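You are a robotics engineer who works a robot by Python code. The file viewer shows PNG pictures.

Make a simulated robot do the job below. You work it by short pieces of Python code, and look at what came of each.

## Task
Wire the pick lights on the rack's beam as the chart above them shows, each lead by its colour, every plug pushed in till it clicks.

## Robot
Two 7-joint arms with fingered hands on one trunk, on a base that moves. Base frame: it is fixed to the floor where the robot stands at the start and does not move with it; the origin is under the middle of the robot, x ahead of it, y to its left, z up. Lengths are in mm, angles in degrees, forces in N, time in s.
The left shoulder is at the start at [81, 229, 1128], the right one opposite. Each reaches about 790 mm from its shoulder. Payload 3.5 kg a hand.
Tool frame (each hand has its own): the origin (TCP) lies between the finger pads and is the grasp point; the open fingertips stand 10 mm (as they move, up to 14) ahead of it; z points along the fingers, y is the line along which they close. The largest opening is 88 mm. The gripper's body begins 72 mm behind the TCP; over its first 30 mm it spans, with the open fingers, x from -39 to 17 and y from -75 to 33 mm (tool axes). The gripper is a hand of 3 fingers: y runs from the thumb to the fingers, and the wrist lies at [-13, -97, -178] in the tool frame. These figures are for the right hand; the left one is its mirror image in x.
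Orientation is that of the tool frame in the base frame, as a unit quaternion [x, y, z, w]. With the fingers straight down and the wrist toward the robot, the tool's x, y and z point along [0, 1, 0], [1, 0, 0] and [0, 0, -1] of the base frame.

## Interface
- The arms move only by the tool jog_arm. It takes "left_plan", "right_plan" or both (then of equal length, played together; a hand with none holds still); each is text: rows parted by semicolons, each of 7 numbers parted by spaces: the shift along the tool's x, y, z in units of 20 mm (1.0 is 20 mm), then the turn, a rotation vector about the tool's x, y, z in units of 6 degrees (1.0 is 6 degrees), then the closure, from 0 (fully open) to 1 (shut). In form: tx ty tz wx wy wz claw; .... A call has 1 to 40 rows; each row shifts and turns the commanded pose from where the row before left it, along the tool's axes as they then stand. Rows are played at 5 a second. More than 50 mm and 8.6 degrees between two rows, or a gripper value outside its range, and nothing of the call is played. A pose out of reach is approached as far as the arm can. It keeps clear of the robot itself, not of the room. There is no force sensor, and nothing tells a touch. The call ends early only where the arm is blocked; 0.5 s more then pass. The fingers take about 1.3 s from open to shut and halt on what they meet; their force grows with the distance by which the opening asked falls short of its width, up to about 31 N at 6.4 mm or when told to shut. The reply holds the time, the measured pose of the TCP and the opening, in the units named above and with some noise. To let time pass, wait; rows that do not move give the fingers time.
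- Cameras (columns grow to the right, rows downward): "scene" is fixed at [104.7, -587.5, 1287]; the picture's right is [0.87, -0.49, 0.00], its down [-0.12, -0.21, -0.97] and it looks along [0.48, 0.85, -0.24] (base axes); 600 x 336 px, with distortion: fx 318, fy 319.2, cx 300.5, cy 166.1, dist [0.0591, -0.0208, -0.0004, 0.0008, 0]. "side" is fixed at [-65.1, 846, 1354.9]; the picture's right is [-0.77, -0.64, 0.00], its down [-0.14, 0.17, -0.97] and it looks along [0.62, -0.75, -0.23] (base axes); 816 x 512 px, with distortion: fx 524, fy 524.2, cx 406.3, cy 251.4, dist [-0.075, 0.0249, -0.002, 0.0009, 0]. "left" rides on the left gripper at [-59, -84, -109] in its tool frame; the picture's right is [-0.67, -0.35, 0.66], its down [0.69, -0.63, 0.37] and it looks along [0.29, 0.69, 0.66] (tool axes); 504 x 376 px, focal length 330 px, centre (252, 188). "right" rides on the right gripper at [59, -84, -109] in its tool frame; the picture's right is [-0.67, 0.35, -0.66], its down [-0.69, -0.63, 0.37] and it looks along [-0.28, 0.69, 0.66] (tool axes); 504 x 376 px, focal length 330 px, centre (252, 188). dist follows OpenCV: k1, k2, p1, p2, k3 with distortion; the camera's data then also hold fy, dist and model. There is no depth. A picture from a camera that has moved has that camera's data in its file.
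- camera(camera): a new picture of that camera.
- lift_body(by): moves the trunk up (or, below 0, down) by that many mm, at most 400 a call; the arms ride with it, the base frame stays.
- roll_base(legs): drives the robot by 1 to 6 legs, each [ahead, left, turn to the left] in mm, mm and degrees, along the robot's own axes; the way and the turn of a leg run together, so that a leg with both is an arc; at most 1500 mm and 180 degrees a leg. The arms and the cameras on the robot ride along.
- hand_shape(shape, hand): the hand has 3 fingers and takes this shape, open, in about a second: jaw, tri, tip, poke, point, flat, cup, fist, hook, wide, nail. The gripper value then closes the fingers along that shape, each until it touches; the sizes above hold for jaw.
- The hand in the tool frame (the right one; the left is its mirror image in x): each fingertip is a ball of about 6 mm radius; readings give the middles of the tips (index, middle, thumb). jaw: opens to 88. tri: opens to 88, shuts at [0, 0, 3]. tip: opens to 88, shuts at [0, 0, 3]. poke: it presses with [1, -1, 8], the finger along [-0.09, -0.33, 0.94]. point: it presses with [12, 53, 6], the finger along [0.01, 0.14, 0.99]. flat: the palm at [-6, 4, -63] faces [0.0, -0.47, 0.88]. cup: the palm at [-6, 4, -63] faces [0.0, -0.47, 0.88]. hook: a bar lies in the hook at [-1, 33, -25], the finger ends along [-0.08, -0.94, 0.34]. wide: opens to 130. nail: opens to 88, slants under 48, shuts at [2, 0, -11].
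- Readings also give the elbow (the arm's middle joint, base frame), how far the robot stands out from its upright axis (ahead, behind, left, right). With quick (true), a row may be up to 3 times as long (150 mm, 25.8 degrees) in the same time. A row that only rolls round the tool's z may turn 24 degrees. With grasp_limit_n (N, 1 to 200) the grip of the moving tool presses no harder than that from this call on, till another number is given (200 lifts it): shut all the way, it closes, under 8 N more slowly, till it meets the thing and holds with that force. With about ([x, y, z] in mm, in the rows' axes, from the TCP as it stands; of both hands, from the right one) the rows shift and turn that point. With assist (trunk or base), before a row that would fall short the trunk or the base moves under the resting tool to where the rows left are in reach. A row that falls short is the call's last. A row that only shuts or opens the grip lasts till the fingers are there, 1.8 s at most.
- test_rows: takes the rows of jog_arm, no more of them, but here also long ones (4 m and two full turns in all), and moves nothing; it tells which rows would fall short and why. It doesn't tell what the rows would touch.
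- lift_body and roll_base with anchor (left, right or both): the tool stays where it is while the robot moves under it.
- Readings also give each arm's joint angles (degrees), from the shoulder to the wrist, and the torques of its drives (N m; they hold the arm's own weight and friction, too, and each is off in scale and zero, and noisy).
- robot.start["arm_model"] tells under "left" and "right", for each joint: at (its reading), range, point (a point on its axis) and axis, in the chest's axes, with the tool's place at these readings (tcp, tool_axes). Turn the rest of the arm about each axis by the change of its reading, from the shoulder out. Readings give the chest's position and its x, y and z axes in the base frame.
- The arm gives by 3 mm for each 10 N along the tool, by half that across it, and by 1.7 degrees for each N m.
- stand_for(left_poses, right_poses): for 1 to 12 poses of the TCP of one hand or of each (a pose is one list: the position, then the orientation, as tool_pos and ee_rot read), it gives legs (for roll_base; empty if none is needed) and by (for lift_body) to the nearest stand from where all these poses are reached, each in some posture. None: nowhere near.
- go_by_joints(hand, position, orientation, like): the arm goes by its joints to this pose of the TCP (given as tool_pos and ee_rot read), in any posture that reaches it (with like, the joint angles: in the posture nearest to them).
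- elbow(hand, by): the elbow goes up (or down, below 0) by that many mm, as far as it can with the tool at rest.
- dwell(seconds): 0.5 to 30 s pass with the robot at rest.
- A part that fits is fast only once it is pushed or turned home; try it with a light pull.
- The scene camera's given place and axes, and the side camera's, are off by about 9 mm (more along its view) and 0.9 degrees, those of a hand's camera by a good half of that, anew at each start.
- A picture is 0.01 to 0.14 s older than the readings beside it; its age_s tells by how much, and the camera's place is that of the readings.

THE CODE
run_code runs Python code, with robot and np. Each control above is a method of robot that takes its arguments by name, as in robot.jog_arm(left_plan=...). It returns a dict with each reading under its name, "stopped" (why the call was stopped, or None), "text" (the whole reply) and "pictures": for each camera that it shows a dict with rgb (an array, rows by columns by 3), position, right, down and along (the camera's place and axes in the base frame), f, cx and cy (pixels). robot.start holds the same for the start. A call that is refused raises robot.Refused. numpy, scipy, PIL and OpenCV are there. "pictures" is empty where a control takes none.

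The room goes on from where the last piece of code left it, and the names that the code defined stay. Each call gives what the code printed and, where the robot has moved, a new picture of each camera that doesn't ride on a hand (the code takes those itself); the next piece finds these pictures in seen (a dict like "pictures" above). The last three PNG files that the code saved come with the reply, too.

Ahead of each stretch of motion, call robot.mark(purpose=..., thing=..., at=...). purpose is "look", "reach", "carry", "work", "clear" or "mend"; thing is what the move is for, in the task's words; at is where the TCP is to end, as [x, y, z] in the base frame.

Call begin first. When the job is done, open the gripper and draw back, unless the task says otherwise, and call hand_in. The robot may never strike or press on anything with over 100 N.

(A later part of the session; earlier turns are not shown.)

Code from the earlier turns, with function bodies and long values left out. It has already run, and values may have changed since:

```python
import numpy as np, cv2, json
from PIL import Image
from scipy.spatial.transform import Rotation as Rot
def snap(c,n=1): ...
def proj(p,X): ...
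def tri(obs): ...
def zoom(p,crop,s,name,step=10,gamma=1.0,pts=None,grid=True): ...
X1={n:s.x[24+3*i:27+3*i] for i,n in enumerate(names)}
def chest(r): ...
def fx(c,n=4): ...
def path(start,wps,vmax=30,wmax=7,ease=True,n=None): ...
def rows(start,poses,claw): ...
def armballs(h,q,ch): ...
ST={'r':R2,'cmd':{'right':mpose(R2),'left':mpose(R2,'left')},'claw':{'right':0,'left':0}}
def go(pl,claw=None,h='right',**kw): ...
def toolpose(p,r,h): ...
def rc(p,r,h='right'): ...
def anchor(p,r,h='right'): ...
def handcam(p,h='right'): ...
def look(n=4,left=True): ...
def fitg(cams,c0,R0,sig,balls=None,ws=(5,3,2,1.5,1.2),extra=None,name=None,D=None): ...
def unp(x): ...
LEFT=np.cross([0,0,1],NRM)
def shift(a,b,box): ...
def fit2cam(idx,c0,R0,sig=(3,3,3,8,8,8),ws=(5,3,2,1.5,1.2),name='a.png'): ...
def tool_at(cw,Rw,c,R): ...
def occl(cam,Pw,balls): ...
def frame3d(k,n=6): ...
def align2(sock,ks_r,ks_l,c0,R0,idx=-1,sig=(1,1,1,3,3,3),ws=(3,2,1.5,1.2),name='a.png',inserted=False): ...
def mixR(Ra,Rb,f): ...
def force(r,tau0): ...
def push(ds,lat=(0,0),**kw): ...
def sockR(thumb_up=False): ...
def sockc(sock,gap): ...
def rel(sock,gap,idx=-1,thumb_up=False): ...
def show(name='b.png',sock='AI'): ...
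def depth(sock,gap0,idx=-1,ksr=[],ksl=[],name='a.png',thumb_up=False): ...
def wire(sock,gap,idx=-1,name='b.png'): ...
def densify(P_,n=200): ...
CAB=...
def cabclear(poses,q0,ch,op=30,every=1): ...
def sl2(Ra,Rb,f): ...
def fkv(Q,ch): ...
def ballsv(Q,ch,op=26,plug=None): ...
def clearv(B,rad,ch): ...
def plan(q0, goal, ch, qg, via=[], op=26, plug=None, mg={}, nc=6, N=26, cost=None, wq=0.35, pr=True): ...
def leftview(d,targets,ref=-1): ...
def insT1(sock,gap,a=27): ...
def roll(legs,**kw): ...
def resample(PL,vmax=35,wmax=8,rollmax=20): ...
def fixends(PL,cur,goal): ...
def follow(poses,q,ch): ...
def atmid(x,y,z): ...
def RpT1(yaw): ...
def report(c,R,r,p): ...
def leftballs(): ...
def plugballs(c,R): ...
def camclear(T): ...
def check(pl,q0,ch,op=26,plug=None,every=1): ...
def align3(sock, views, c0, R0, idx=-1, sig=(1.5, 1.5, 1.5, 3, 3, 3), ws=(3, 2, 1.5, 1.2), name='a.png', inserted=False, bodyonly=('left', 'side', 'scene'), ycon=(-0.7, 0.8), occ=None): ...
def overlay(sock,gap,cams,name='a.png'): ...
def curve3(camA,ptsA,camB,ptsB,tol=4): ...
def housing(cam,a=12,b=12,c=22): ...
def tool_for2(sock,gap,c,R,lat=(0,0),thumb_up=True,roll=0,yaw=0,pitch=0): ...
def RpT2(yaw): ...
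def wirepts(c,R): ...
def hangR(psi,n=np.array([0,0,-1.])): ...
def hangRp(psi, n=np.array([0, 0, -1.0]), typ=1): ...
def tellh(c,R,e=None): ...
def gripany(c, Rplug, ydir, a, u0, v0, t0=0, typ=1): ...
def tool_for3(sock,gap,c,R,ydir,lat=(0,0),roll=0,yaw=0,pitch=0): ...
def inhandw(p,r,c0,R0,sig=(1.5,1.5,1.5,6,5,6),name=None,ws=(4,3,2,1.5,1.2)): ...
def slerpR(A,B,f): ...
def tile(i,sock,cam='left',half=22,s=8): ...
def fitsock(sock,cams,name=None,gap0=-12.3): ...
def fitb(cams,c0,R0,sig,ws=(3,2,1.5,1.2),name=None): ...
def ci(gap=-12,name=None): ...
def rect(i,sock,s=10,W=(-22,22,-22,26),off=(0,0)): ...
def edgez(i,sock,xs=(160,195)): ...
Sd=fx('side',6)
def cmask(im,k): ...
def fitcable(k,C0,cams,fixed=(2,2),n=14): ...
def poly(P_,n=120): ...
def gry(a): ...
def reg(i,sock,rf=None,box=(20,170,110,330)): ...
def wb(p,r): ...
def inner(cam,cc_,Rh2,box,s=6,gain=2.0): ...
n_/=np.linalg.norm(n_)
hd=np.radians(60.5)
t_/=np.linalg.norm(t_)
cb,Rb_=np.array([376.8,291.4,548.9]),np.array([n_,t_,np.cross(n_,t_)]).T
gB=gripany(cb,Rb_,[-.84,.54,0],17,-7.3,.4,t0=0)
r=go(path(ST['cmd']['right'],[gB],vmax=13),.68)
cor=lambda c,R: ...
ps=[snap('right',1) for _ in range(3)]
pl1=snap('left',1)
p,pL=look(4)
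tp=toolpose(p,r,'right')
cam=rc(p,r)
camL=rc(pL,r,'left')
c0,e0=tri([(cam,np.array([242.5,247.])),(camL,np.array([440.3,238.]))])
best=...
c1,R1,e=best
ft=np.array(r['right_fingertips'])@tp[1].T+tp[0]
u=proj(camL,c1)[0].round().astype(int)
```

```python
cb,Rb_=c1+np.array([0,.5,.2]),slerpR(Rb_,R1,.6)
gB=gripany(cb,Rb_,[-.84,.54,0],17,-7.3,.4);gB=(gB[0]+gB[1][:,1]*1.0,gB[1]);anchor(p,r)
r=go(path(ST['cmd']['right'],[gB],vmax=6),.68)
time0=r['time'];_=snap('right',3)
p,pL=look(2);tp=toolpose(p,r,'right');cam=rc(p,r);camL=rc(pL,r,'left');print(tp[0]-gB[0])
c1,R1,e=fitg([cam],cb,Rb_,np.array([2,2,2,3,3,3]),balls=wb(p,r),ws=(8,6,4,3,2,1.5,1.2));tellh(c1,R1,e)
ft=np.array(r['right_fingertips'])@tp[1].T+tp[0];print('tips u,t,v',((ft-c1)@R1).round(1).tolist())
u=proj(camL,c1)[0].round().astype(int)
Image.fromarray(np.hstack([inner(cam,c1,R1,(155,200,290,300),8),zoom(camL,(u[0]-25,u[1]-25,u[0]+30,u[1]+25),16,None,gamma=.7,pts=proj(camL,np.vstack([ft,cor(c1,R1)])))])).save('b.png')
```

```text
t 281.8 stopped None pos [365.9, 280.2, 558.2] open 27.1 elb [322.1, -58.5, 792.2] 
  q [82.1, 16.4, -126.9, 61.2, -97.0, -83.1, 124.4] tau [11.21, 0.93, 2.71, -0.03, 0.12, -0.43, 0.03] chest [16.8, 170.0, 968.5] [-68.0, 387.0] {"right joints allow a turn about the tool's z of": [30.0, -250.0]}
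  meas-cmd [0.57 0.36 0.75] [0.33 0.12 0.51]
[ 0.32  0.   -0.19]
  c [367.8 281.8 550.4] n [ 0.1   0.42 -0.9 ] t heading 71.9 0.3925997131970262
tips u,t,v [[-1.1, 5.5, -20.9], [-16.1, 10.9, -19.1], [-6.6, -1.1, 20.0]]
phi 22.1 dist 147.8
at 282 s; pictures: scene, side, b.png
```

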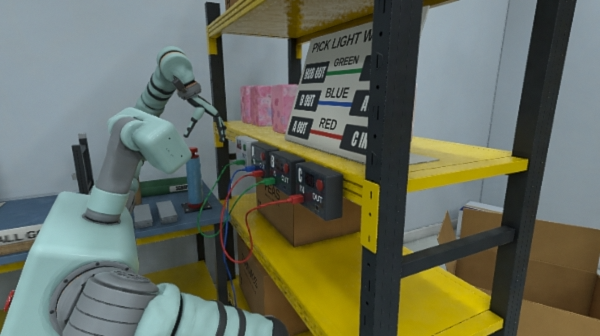

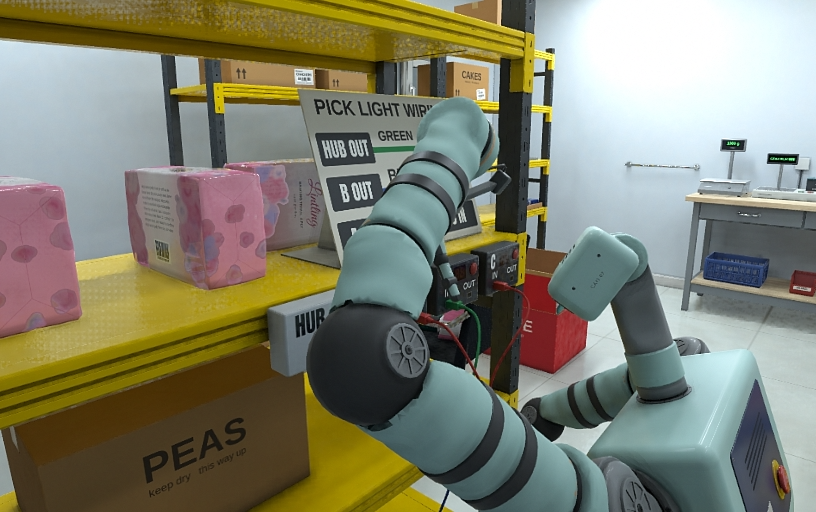

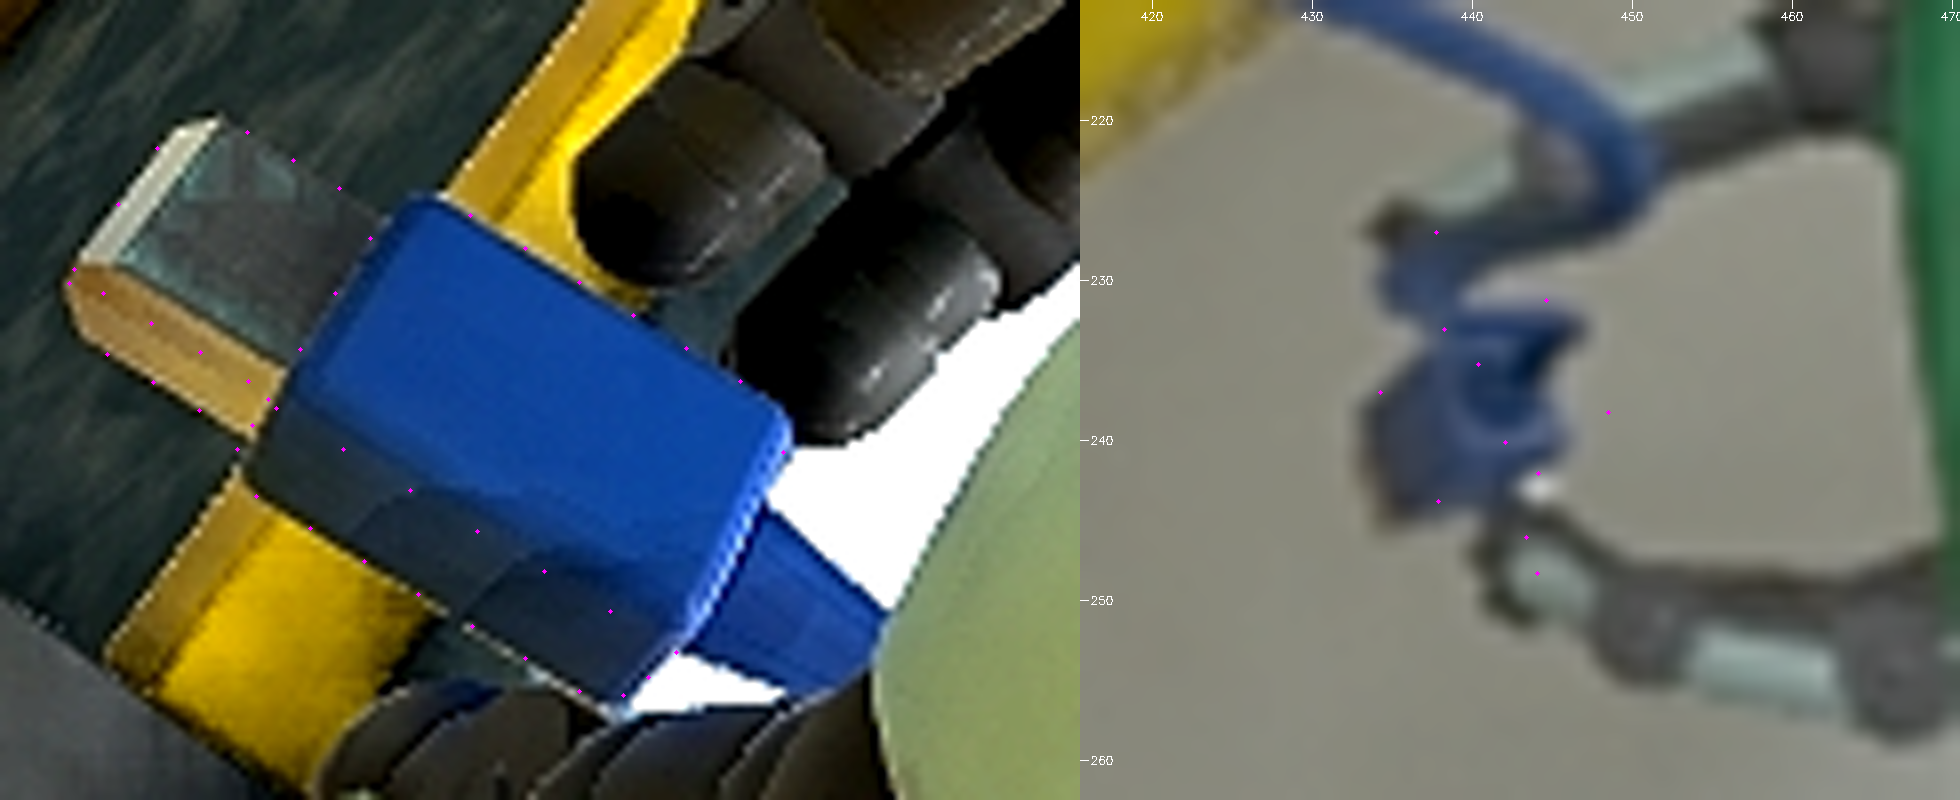

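```python
p,pL=look(3);tp=toolpose(p,r,'right');cam=rc(p,r);camL=rc(pL,r,'left')
c0,e0=tri([(cam,proj(cam,c1)[0]),(camL,np.array([440.9,238.6]))]);print(c0,e0)
c1,R1,e=fitg([cam],c0,Rb_,np.array([1,1,1,2,3,3]),balls=wb(p,r),ws=(2.5,2,1.5,1.2));tellh(c1,R1,e)
ft=np.array(r['right_fingertips'])@tp[1].T+tp[0];print('tips u,t,v',((ft-c1)@R1).round(1).tolist(),r['right_fingertips'])
ftc=np.array([[5,12,3],[-9,12,3],[0,-13,2.]])@tp[1].T+tp[0];print('shut',((ftc-c1)@R1).round(1).tolist())
u=proj(camL,c1)[0].round().astype(int)
Image.fromarray(np.hstack([inner(cam,c1,R1,(155,200,290,300),8),zoom(camL,(u[0]-25,u[1]-25,u[0]+30,u[1]+25),16,None,gamma=.7,pts=proj(camL,np.vstack([ft,cor(c1,R1)])))])).save('b.png')
```

```text
[367.18 283.53 551.37] [0.4, 0.4]
  c [367.4 284.5 551.6] n [ 0.1   0.4  -0.91] t heading 61.0 0.3039047701394438
tips u,t,v [[-1.4, -0.8, -19.8], [-16.5, 4.6, -18.8], [-6.5, -0.2, 21.7]] [[5.4, 19.7, 3.2], [-10.6, 18.9, 3.8], [-0.2, -21.7, 2.1]]
shut [[-1.7, -0.9, -12.1], [-15.1, 3.3, -11.9], [-6.4, -0.4, 13.0]]
phi 32.1 dist 150.8
at 282 s; pictures: b.png
```

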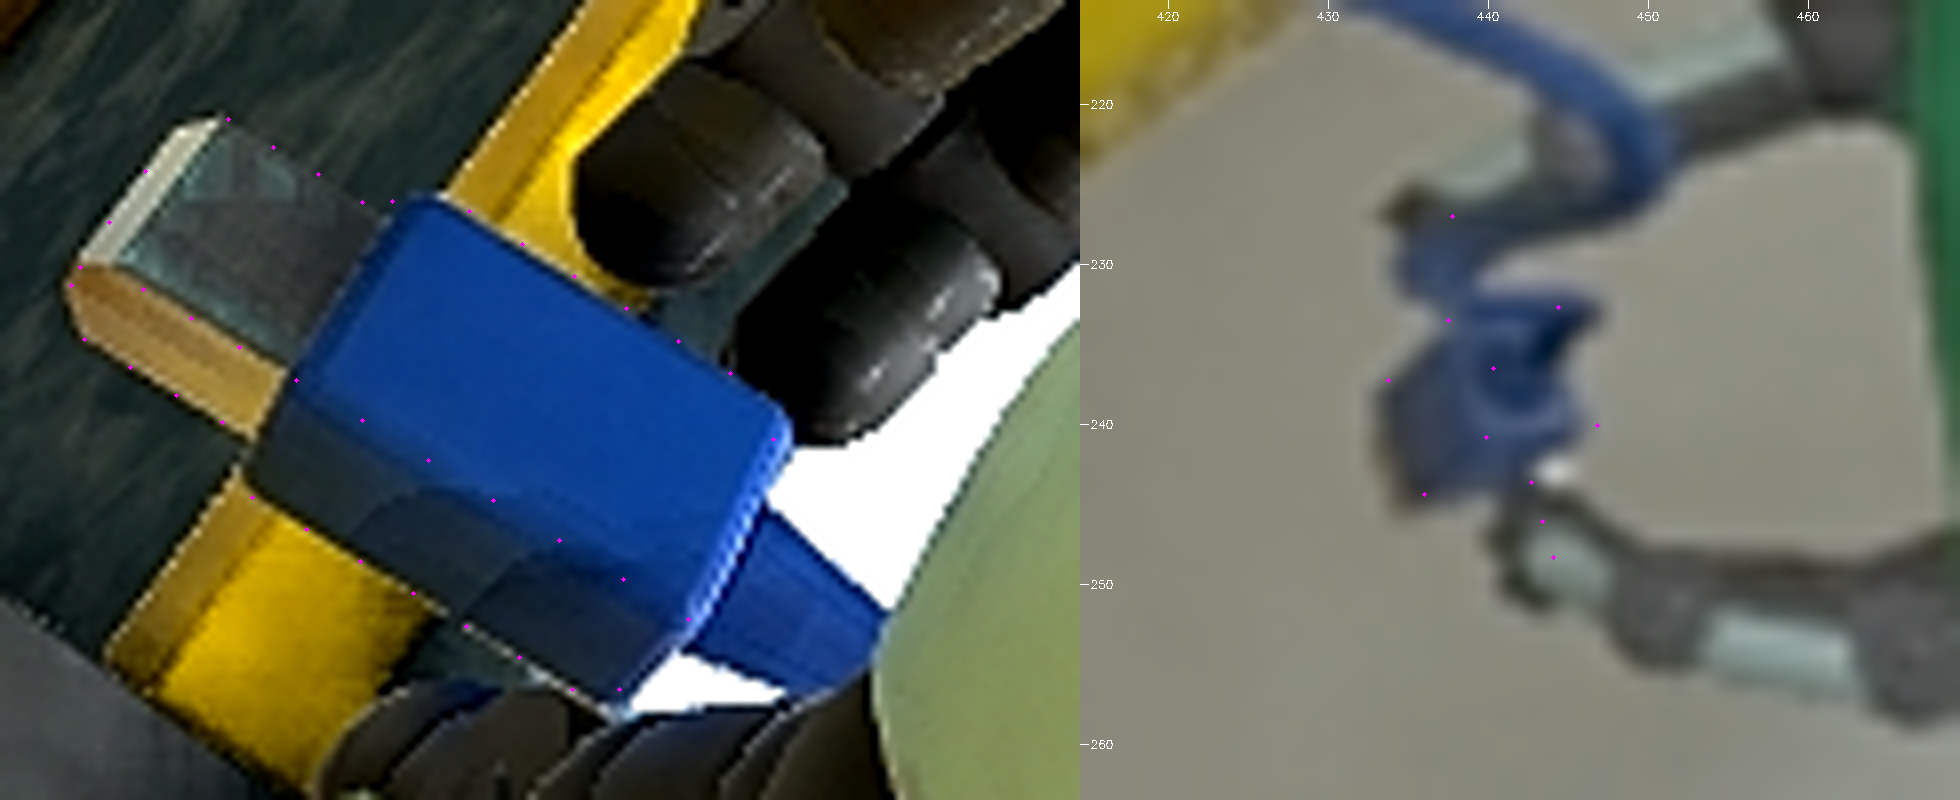

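```python
cb,Rb_=c1,R1;cur=ST['cmd']['right']
gq=(cur[0]+Rb_[:,0]*.7-Rb_[:,1]*.7,cur[1]);cC,RC=gq[1].T@(cb-gq[0]),gq[1].T@Rb_
r=go([gq,gq],[.72,1],grasp_limit_n=15)
p,pL=look(4)
c,R=inhandw(p,r,cC,RC,name='a.png',ws=(3,2.5,2,1.5,1.2));print(r['right_fingertips'],r['right_opening'])
inner_=inner(handcam(p),c,R,(155,200,290,300),8);Image.fromarray(inner_).save('b.png')
```

```text
t 283.2 stopped None pos [366.2, 279.0, 556.7] open 13.3 elb [323.4, -57.8, 790.3] 
  q [81.9, 16.2, -126.9, 61.0, -97.0, -83.2, 124.4] tau [11.65, 1.47, 2.78, 0.18, 0.12, -0.4, 0.01] chest [16.8, 170.1, 968.5] [-68.0, 387.0] {"right joints allow a turn about the tool's z of": [30.0, -250.0]}
  meas-cmd [ 1.11 -0.57  0.17] [0.33 0.12 0.51]
  in hand c [ 5.36 -2.02  5.01] lean 19.1 yaw 1.0 roll -2.0 tips [[-0.5, -1.7, -11.0], [-14.2, 2.8, -12.2], [-5.1, -0.5, 12.3]] 0.26
[[5.2, 9.0, 3.5], [-9.3, 9.8, 3.3], [1.0, -14.4, 2.5]] 13.3
phi 33.4 dist 150.7
at 283 s; pictures: scene, side, a.png, b.png
```

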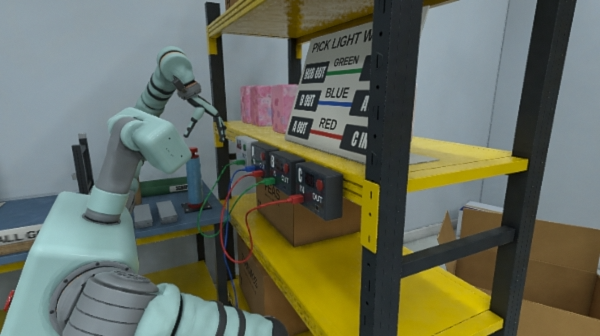

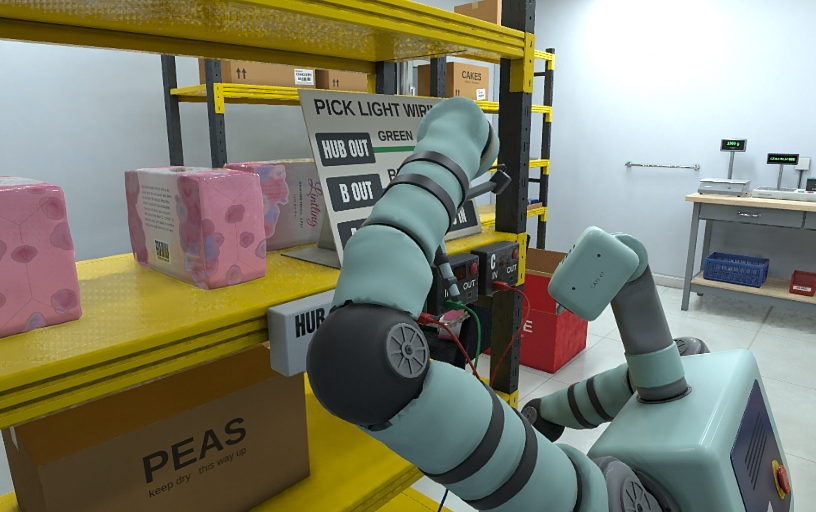

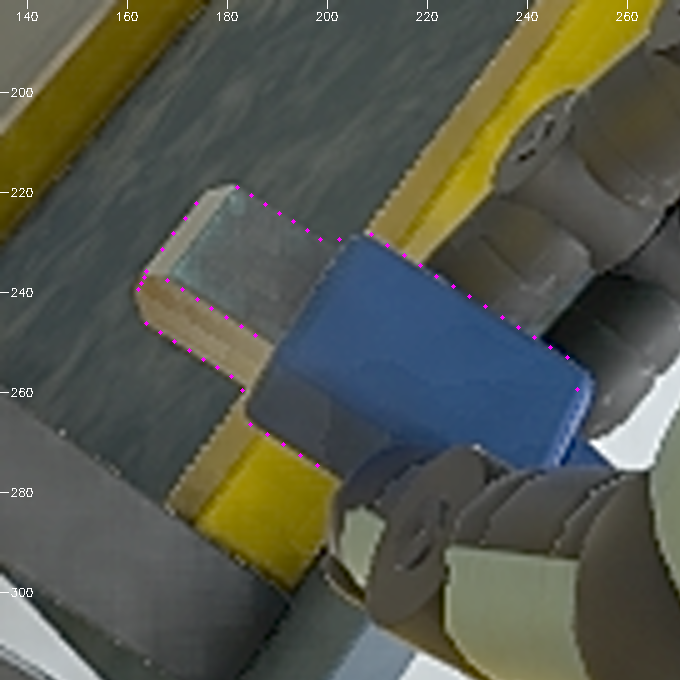

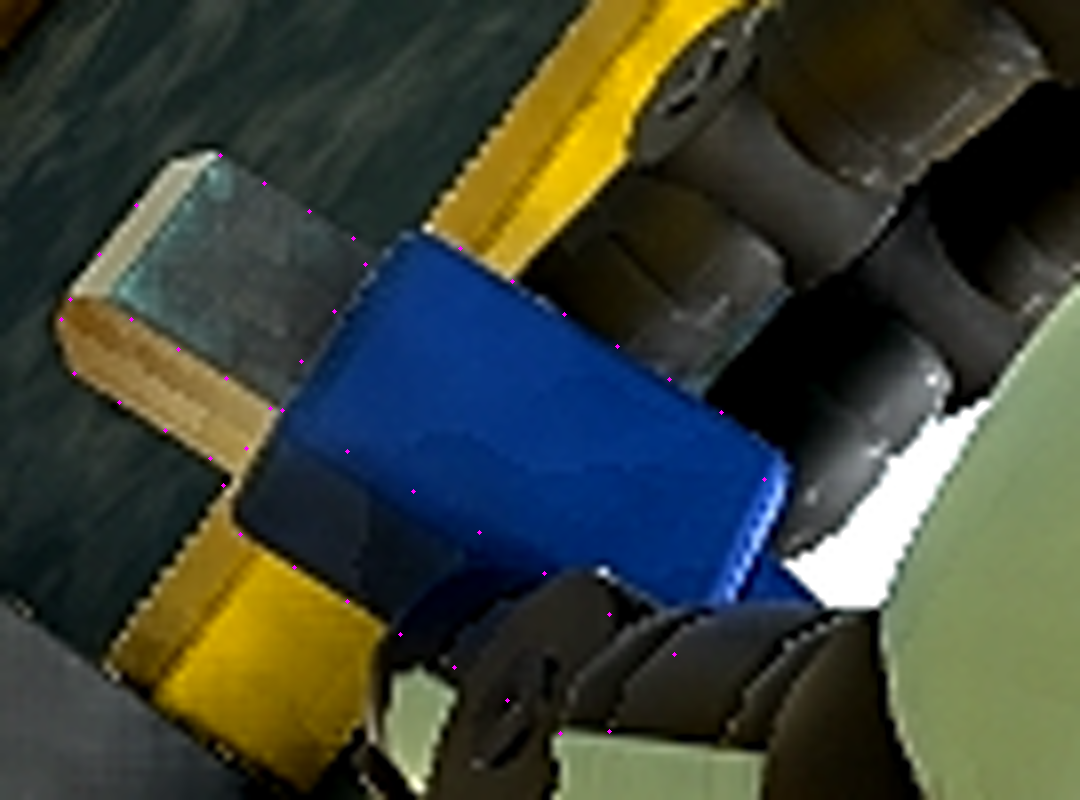

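```python
cG,RG=c,R;cur=ST['cmd']['right'];ch=chest(r);q0=np.array(r['right_joint angles'])
T=tool_for3('BO',22,cG,RG,LEFT);print(T[0].round(1),T[1].round(2).tolist())
for d in ([0,-200,0],[0,-230,0],[-40,-220,0],[-80,-215,0],[-80,-240,0]):
    print(d,leftview(np.array(d,float),{'BO':X1['BO'],'plug':sockc('BO',22),'BI':X1['BI'],'pBI':sockc('BI',-12)})[0])
    BL=leftballs()+np.r_[d,0];BL=np.vstack([BL,armballs('left',r['left_joint angles'],ch)[:10]+np.r_[d,0]])
    print('     side sees',occl(Sd,np.array([X1['BO'],sockc('BO',22),sockc('BO',-12),X1['BI']]),BL))
CABb=CAB.pop('blue')
w1=(np.array([385,235,715.]),slerpR(cur[1],T[1],.55))
pl1=path(cur,[(cur[0]+[3,-6,45],slerpR(cur[1],T[1],.08)),w1],vmax=32,wmax=7);print(len(pl1))
check(pl1,q0,ch,op=14,plug=plugballs(cG,RG),every=2)
Q,_,_=follow(pl1,q0,ch);D2=np.array([-60,-225,0.]);ch2=(ch[0]+D2,ch[1]);s2=(w1[0]+D2,w1[1])
pl2=path(s2,[(np.array([380,25,830.]),slerpR(cur[1],T[1],.92)),(np.array([392,42,940.]),T[1]),(np.array([384,60,1025.]),T[1]),T],vmax=32,wmax=7)
check(pl2,Q[-1],ch2,op=14,plug=plugballs(cG,RG),every=1)
```

```text
[ 377.8   69.1 1062.4] [[0.94, 0.06, 0.33], [-0.07, 1.0, 0.01], [-0.33, -0.03, 0.94]]
[0, -200, 0] {'BO': ([322.0, 88.0], True, 286), 'plug': ([357.0, 123.0], True, 259), 'BI': ([266.0, 143.0], True, 290), 'pBI': ([273.0, 153.0], True, 283)}
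     side sees [False False False  True]
[0, -230, 0] {'BO': ([296.0, 115.0], True, 285), 'plug': ([327.0, 152.0], True, 259), 'BI': ([243.0, 167.0], True, 297), 'pBI': ([249.0, 177.0], True, 289)}
     side sees [False False False  True]
[-40, -220, 0] {'BO': ([279.0, 82.0], True, 312), 'plug': ([307.0, 113.0], True, 281), 'BI': ([231.0, 132.0], True, 320), 'pBI': ([237.0, 141.0], True, 312)}
     side sees [ True  True  True  True]
[-80, -215, 0] {'BO': ([261.0, 56.0], True, 341), 'plug': ([286.0, 83.0], True, 307), 'BI': ([217.0, 105.0], True, 348), 'pBI': ([222.0, 113.0], True, 339)}
     side sees [ True  True  True  True]
[-80, -240, 0] {'BO': ([244.0, 77.0], True, 341), 'plug': ([266.0, 104.0], True, 308), 'BI': ([202.0, 123.0], True, 353), 'pBI': ([206.0, 131.0], True, 344)}
     side sees [ True  True  True  True]
9
0 [366. 278. 574.] [  84.   19. -126.   67.  -95.  -81.  118.] e0 elb [331. -66. 801.] [('lower', 70), ('drinks', 83), ('post', 104)]
2 [371. 268. 628.] [  87.   26. -123.   83.  -90.  -76.   97.] e0 elb [344. -97. 827.] [('lower', 69), ('post', 74), ('drinks', 85)]
4 [376. 257. 671.] [  86.   31. -119.   92.  -84.  -76.   79.] e0 elb [ 343. -120.  833.] [('post', 64), ('lower', 77), ('drinks', 84)]
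6 [381. 244. 703.] [  84.   33. -115.   96.  -81.  -80.   64.] e0 elb [ 337. -134.  828.] [('lower', 64), ('post', 64), ('drinks', 81)]
8 [385. 235. 715.] [  82.   33. -113.   96.  -80.  -83.   58.] e0 elb [ 332. -138.  820.] [('lower', 58), ('post', 68), ('drinks', 78)]
0 [333.  11. 726.] [  82.   33. -111.   96.  -79.  -84.   56.] e0 elb [ 272. -361.  819.] [('lower', 99), ('post', 108), ('red', 166)]
1 [347.  14. 746.] [  82.   32. -108.   95.  -77.  -85.   52.] e0 elb [ 274. -356.  820.] [('lower', 84), ('post', 99), ('red', 147)]
2 [360.  17. 769.] [  82.   31. -105.   94.  -76.  -86.   47.] e0 elb [ 276. -351.  821.] [('lower', 72), ('post', 94), ('red', 129)]
3 [370.  20. 793.] [  83.   30. -103.   93.  -74.  -88.   43.] e0 elb [ 278. -344.  823.] [('lower', 57), ('post', 90), ('red', 111)]
4 [377.  23. 818.] [  84.   29. -100.   92.  -73.  -89.   38.] e0 elb [ 281. -336.  826.] [('lower', 45), ('post', 90), ('red', 93)]
5 [383.  27. 846.] [ 86.  29. -98.  93. -71. -89.  34.] e0 elb [ 287. -332.  835.] [('lower', 39), ('red', 76), ('post', 92)]
6 [387.  32. 877.] [ 88.  30. -96.  96. -69. -87.  31.] e0 elb [ 293. -330.  850.] [('lower', 34), ('red', 60), ('post', 94)]
7 [391.  36. 907.] [ 91.  30. -94.  98. -67. -86.  28.] e0 elb [ 299. -328.  865.] [('lower', 40), ('red', 40), ('post', 96)]
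8 [392.  42. 938.] [ 94.  31. -92.  99. -64. -85.  24.] e0 elb [ 305. -325.  880.] [('red', 25), ('lower', 58), ('post', 93)]
9 [391.  47. 968.] [ 97.  31. -90. 102. -61. -82.  21.] e0 elb [ 309. -324.  897.] [('red', 12), ('units', 70), ('lower', 84)]
10 [387.  54. 998.] [100.  32. -88. 105. -57. -80.  18.] e0 elb [ 313. -321.  914.] [('red', 1), ('units', 42), ('green', 80)]
11 [ 384.   61. 1028.] [103.  32. -86. 107. -54. -78.  15.] e0 elb [ 316. -318.  931.] [('red', -3), ('units', 20), ('green', 59)]
12 [ 380.   66. 1052.] [105.  32. -84. 108. -50. -77.  12.] e0 elb [ 318. -314.  944.] [('red', -19), ('units', 19), ('green', 46)]
13 [ 378.   69. 1062.] [106.  32. -83. 108. -49. -76.  11.] e0 elb [ 319. -312.  950.] [('red', -28), ('units', 21), ('green', 39)]
at 283 s; pictures: none, as the robot has not moved
```

```python
print(robot.test_rows(right_plan=rows(cur,pl1,1))['text'][:40])
robot.mark(purpose='carry',thing='blue lead plug to B OUT',at=T[0].round().tolist())
r=go(pl1,1)
assert r['stopped'] is None
p=snap('right',2);c,R=inhandw(p,r,cG,RG,ws=(3,2.5,2,1.5,1.2))
assert np.linalg.norm(c-cG)<3
r=roll([[-65,-225,0]])
p,pL=look(3);Sd=fx('side',4);Sc=fx('scene',4)
c,R=inhandw(p,r,cG,RG,ws=(3,2.5,2,1.5,1.2))
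Image.fromarray(np.hstack([cv2.resize(p['rgb'],None,fx=1.8,fy=1.8,interpolation=cv2.INTER_CUBIC),cv2.resize(pL['rgb'],None,fx=1.8,fy=1.8,interpolation=cv2.INTER_CUBIC)])).save('b.png')
Image.fromarray(np.hstack([zoom(Sd,(330,270,570,512),4,None,step=20,gamma=.8)[:960],zoom(Sc,(190,144,330,336),5,None,step=20,gamma=.8)[:960]])).save('c.png')
```

```text
every row is in reach
right fingertips a
t 285.4 stopped None pos [385.9, 235.0, 714.8] open 10.7 elb [332.0, -134.0, 822.5] 
  q [82.5, 33.2, -113.7, 96.6, -78.4, -84.2, 58.5] tau [11.36, 1.71, 4.27, 1.95, -0.15, -0.4, -0.01] chest [16.6, 169.7, 971.3] [-68.0, 387.0] {"right joints allow a turn about the tool's z of": [70.0, -280.0]}
  meas-cmd [ 0.9  0.  -0.2] [ 0.3   0.06 -0.21]
  in hand c [ 4.61 -1.35  6.25] lean 19.1 yaw -0.3 roll -4.9 tips [[-0.4, -3.7, -10.1], [-14.2, 0.8, -11.2], [-5.0, -1.0, 11.2]] 0.26
base [-139.3, -55.2, -0.3] None
t 287.8 stopped None pos [318.5, 8.9, 713.7] open 10.3 elb [264.8, -359.7, 822.1] 
  q [82.5, 33.2, -113.7, 96.6, -78.4, -84.1, 58.5] tau [11.06, 1.92, 3.77, 2.13, -0.18, -0.49, -0.06] chest [-49.5, -54.2, 970.1] [-68.0, 386.0] {}
  meas-cmd [-0.43 -0.53 -0.45] [-0.02  0.01 -0.06]
  in hand c [ 4.76 -1.82  5.44] lean 18.1 yaw -1.0 roll -1.9 tips [[-0.4, -2.4, -10.7], [-13.1, 2.2, -11.2], [-5.6, -1.1, 11.6]] 0.3
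at 288 s; pictures: scene, side, b.png, c.png
```

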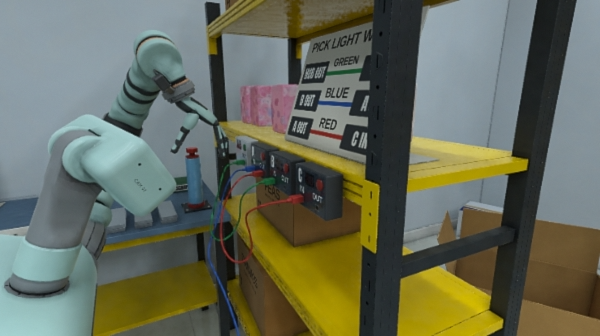

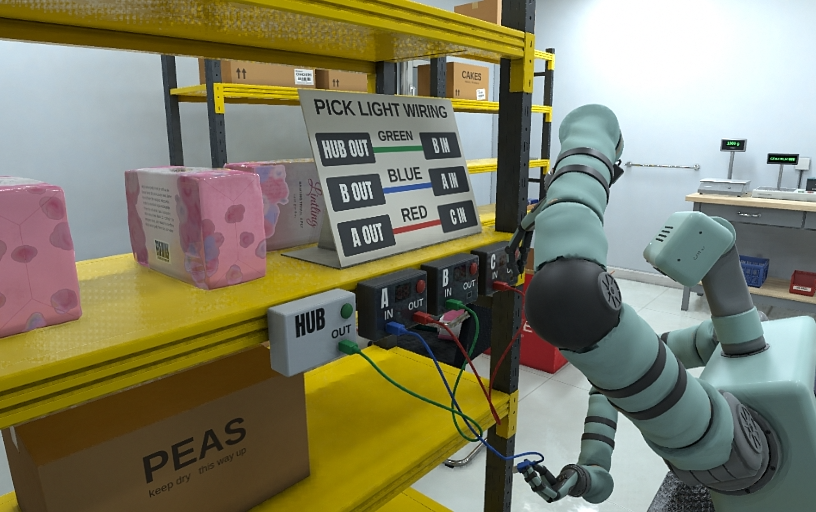

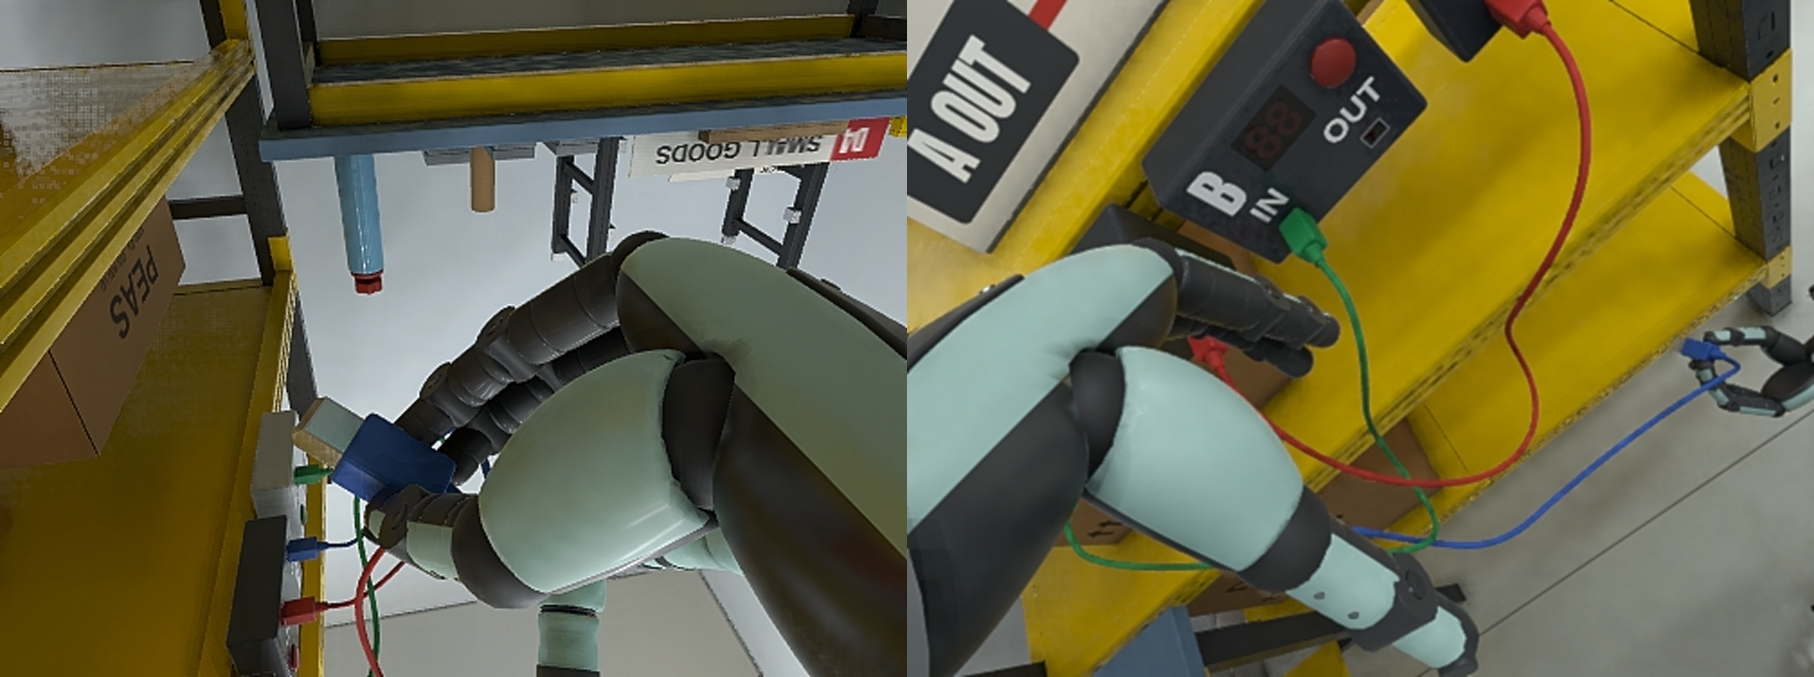

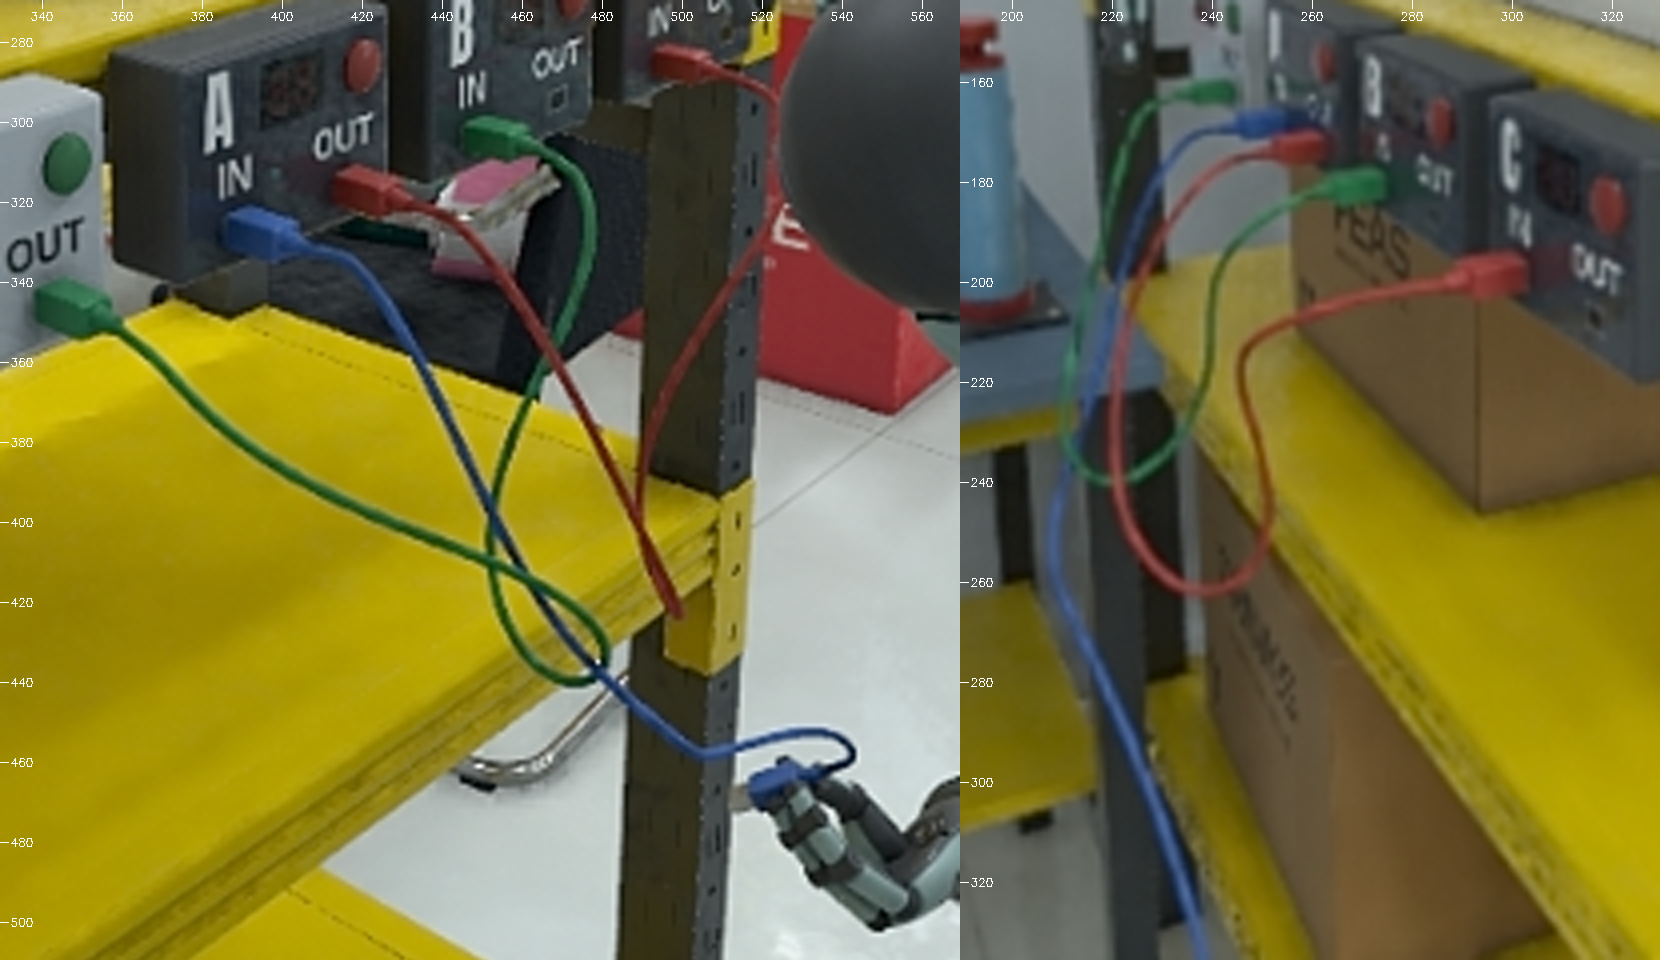

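```python
cG,RG=c,R;cur=ST['cmd']['right'];ch=chest(r);q0=np.array(r['right_joint angles'])
T=tool_for3('BO',16,cG,RG,LEFT)
pl2=path(cur,[(np.array([376,20,825.]),slerpR(cur[1],T[1],.8)),(np.array([392,36,940.]),T[1]),(np.array([389,56,1025.]),T[1]),T],vmax=30,wmax=6.5)
print(len(pl2),follow(pl2,q0,ch)[1]);print(robot.test_rows(right_plan=rows(cur,pl2,1))['text'][:40])
r=go(pl2,1)
p,pL=look(4);Sd=fx('side',6);Sc=fx('scene',3)
print(r['right_fingertips'])
c1,R1=inhandw(p,r,cG,RG,ws=(3,2.5,2,1.5,1.2))
t,c,R=align3('BO',{'right':(None,['BO']),'left':(None,['BO']),'side':(Sd,['BO'])},c1,R1,ycon=(c1[1],.8),ws=(4,3,2,1.5,1.2),bodyonly=('side',))
print('t-cmd',t[0]-ST['cmd']['right'][0])
Image.fromarray(np.hstack([cv2.resize(p['rgb'],None,fx=1.8,fy=1.8,interpolation=cv2.INTER_CUBIC),cv2.resize(pL['rgb'],None,fx=1.8,fy=1.8,interpolation=cv2.INTER_CUBIC)])).save('b.png')
Image.fromarray(np.hstack([zoom(Sd,(330,270,570,512),4,None,step=20,gamma=.8)[:960],zoom(Sc,(190,144,330,336),5,None,step=20,gamma=.8)[:960]])).save('c.png')
```

```text
15 {'units': 34, 'upper': 75, 'lower': 31, 'post': 87, 'peas': 293, 'chart': 117, 'top': 405, 'drinks': 182, 'bottom': 285, 'trunk': 156, 'head': 194, 'neck': 255, 'green': 34, 'red': -23}
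every row is in reach
right fingertips a
t 291.5 stopped None pos [384.6, 67.6, 1062.8] open 10.3 elb [310.5, -313.9, 963.4] 
  q [108.4, 33.3, -85.8, 105.7, -51.6, -76.4, 17.6] tau [13.16, 3.21, 6.15, 0.14, -0.2, -0.38, 0.01] chest [-49.2, -54.0, 969.9] [-68.0, 386.0] {"right joints allow a turn about the tool's z of": [100.0, -170.0]}
  meas-cmd [ 0.4  -0.78  1.12] [-0.   -0.29  0.23]
[[5.2, 9.0, 3.5], [-8.3, 9.5, 3.9], [-0.3, -13.3, 2.2]]
  in hand c [ 4.5  -1.82  5.61] lean 20.7 yaw -1.4 roll -3.3 tips [[-0.4, -2.8, -10.7], [-12.9, 2.3, -11.2], [-5.4, -0.8, 11.7]] 0.26
  in hand c [ 4.41 -1.85  5.57] lean 21.8 yaw -0.5 roll -87.0
  tip to socket: gap 16.84 left 0.48 up 3.58 | nose left 0.77 up 4.00 deg, roll -1.09 dx [0.42 0.2  0.66] [ 0.03 -1.11 -0.22] [0.03 0.07 0.   0.  ] rms 0.42
t-cmd [-0.46  0.18  1.59]
at 292 s; pictures: scene, side, a.png, b.png, c.png
```

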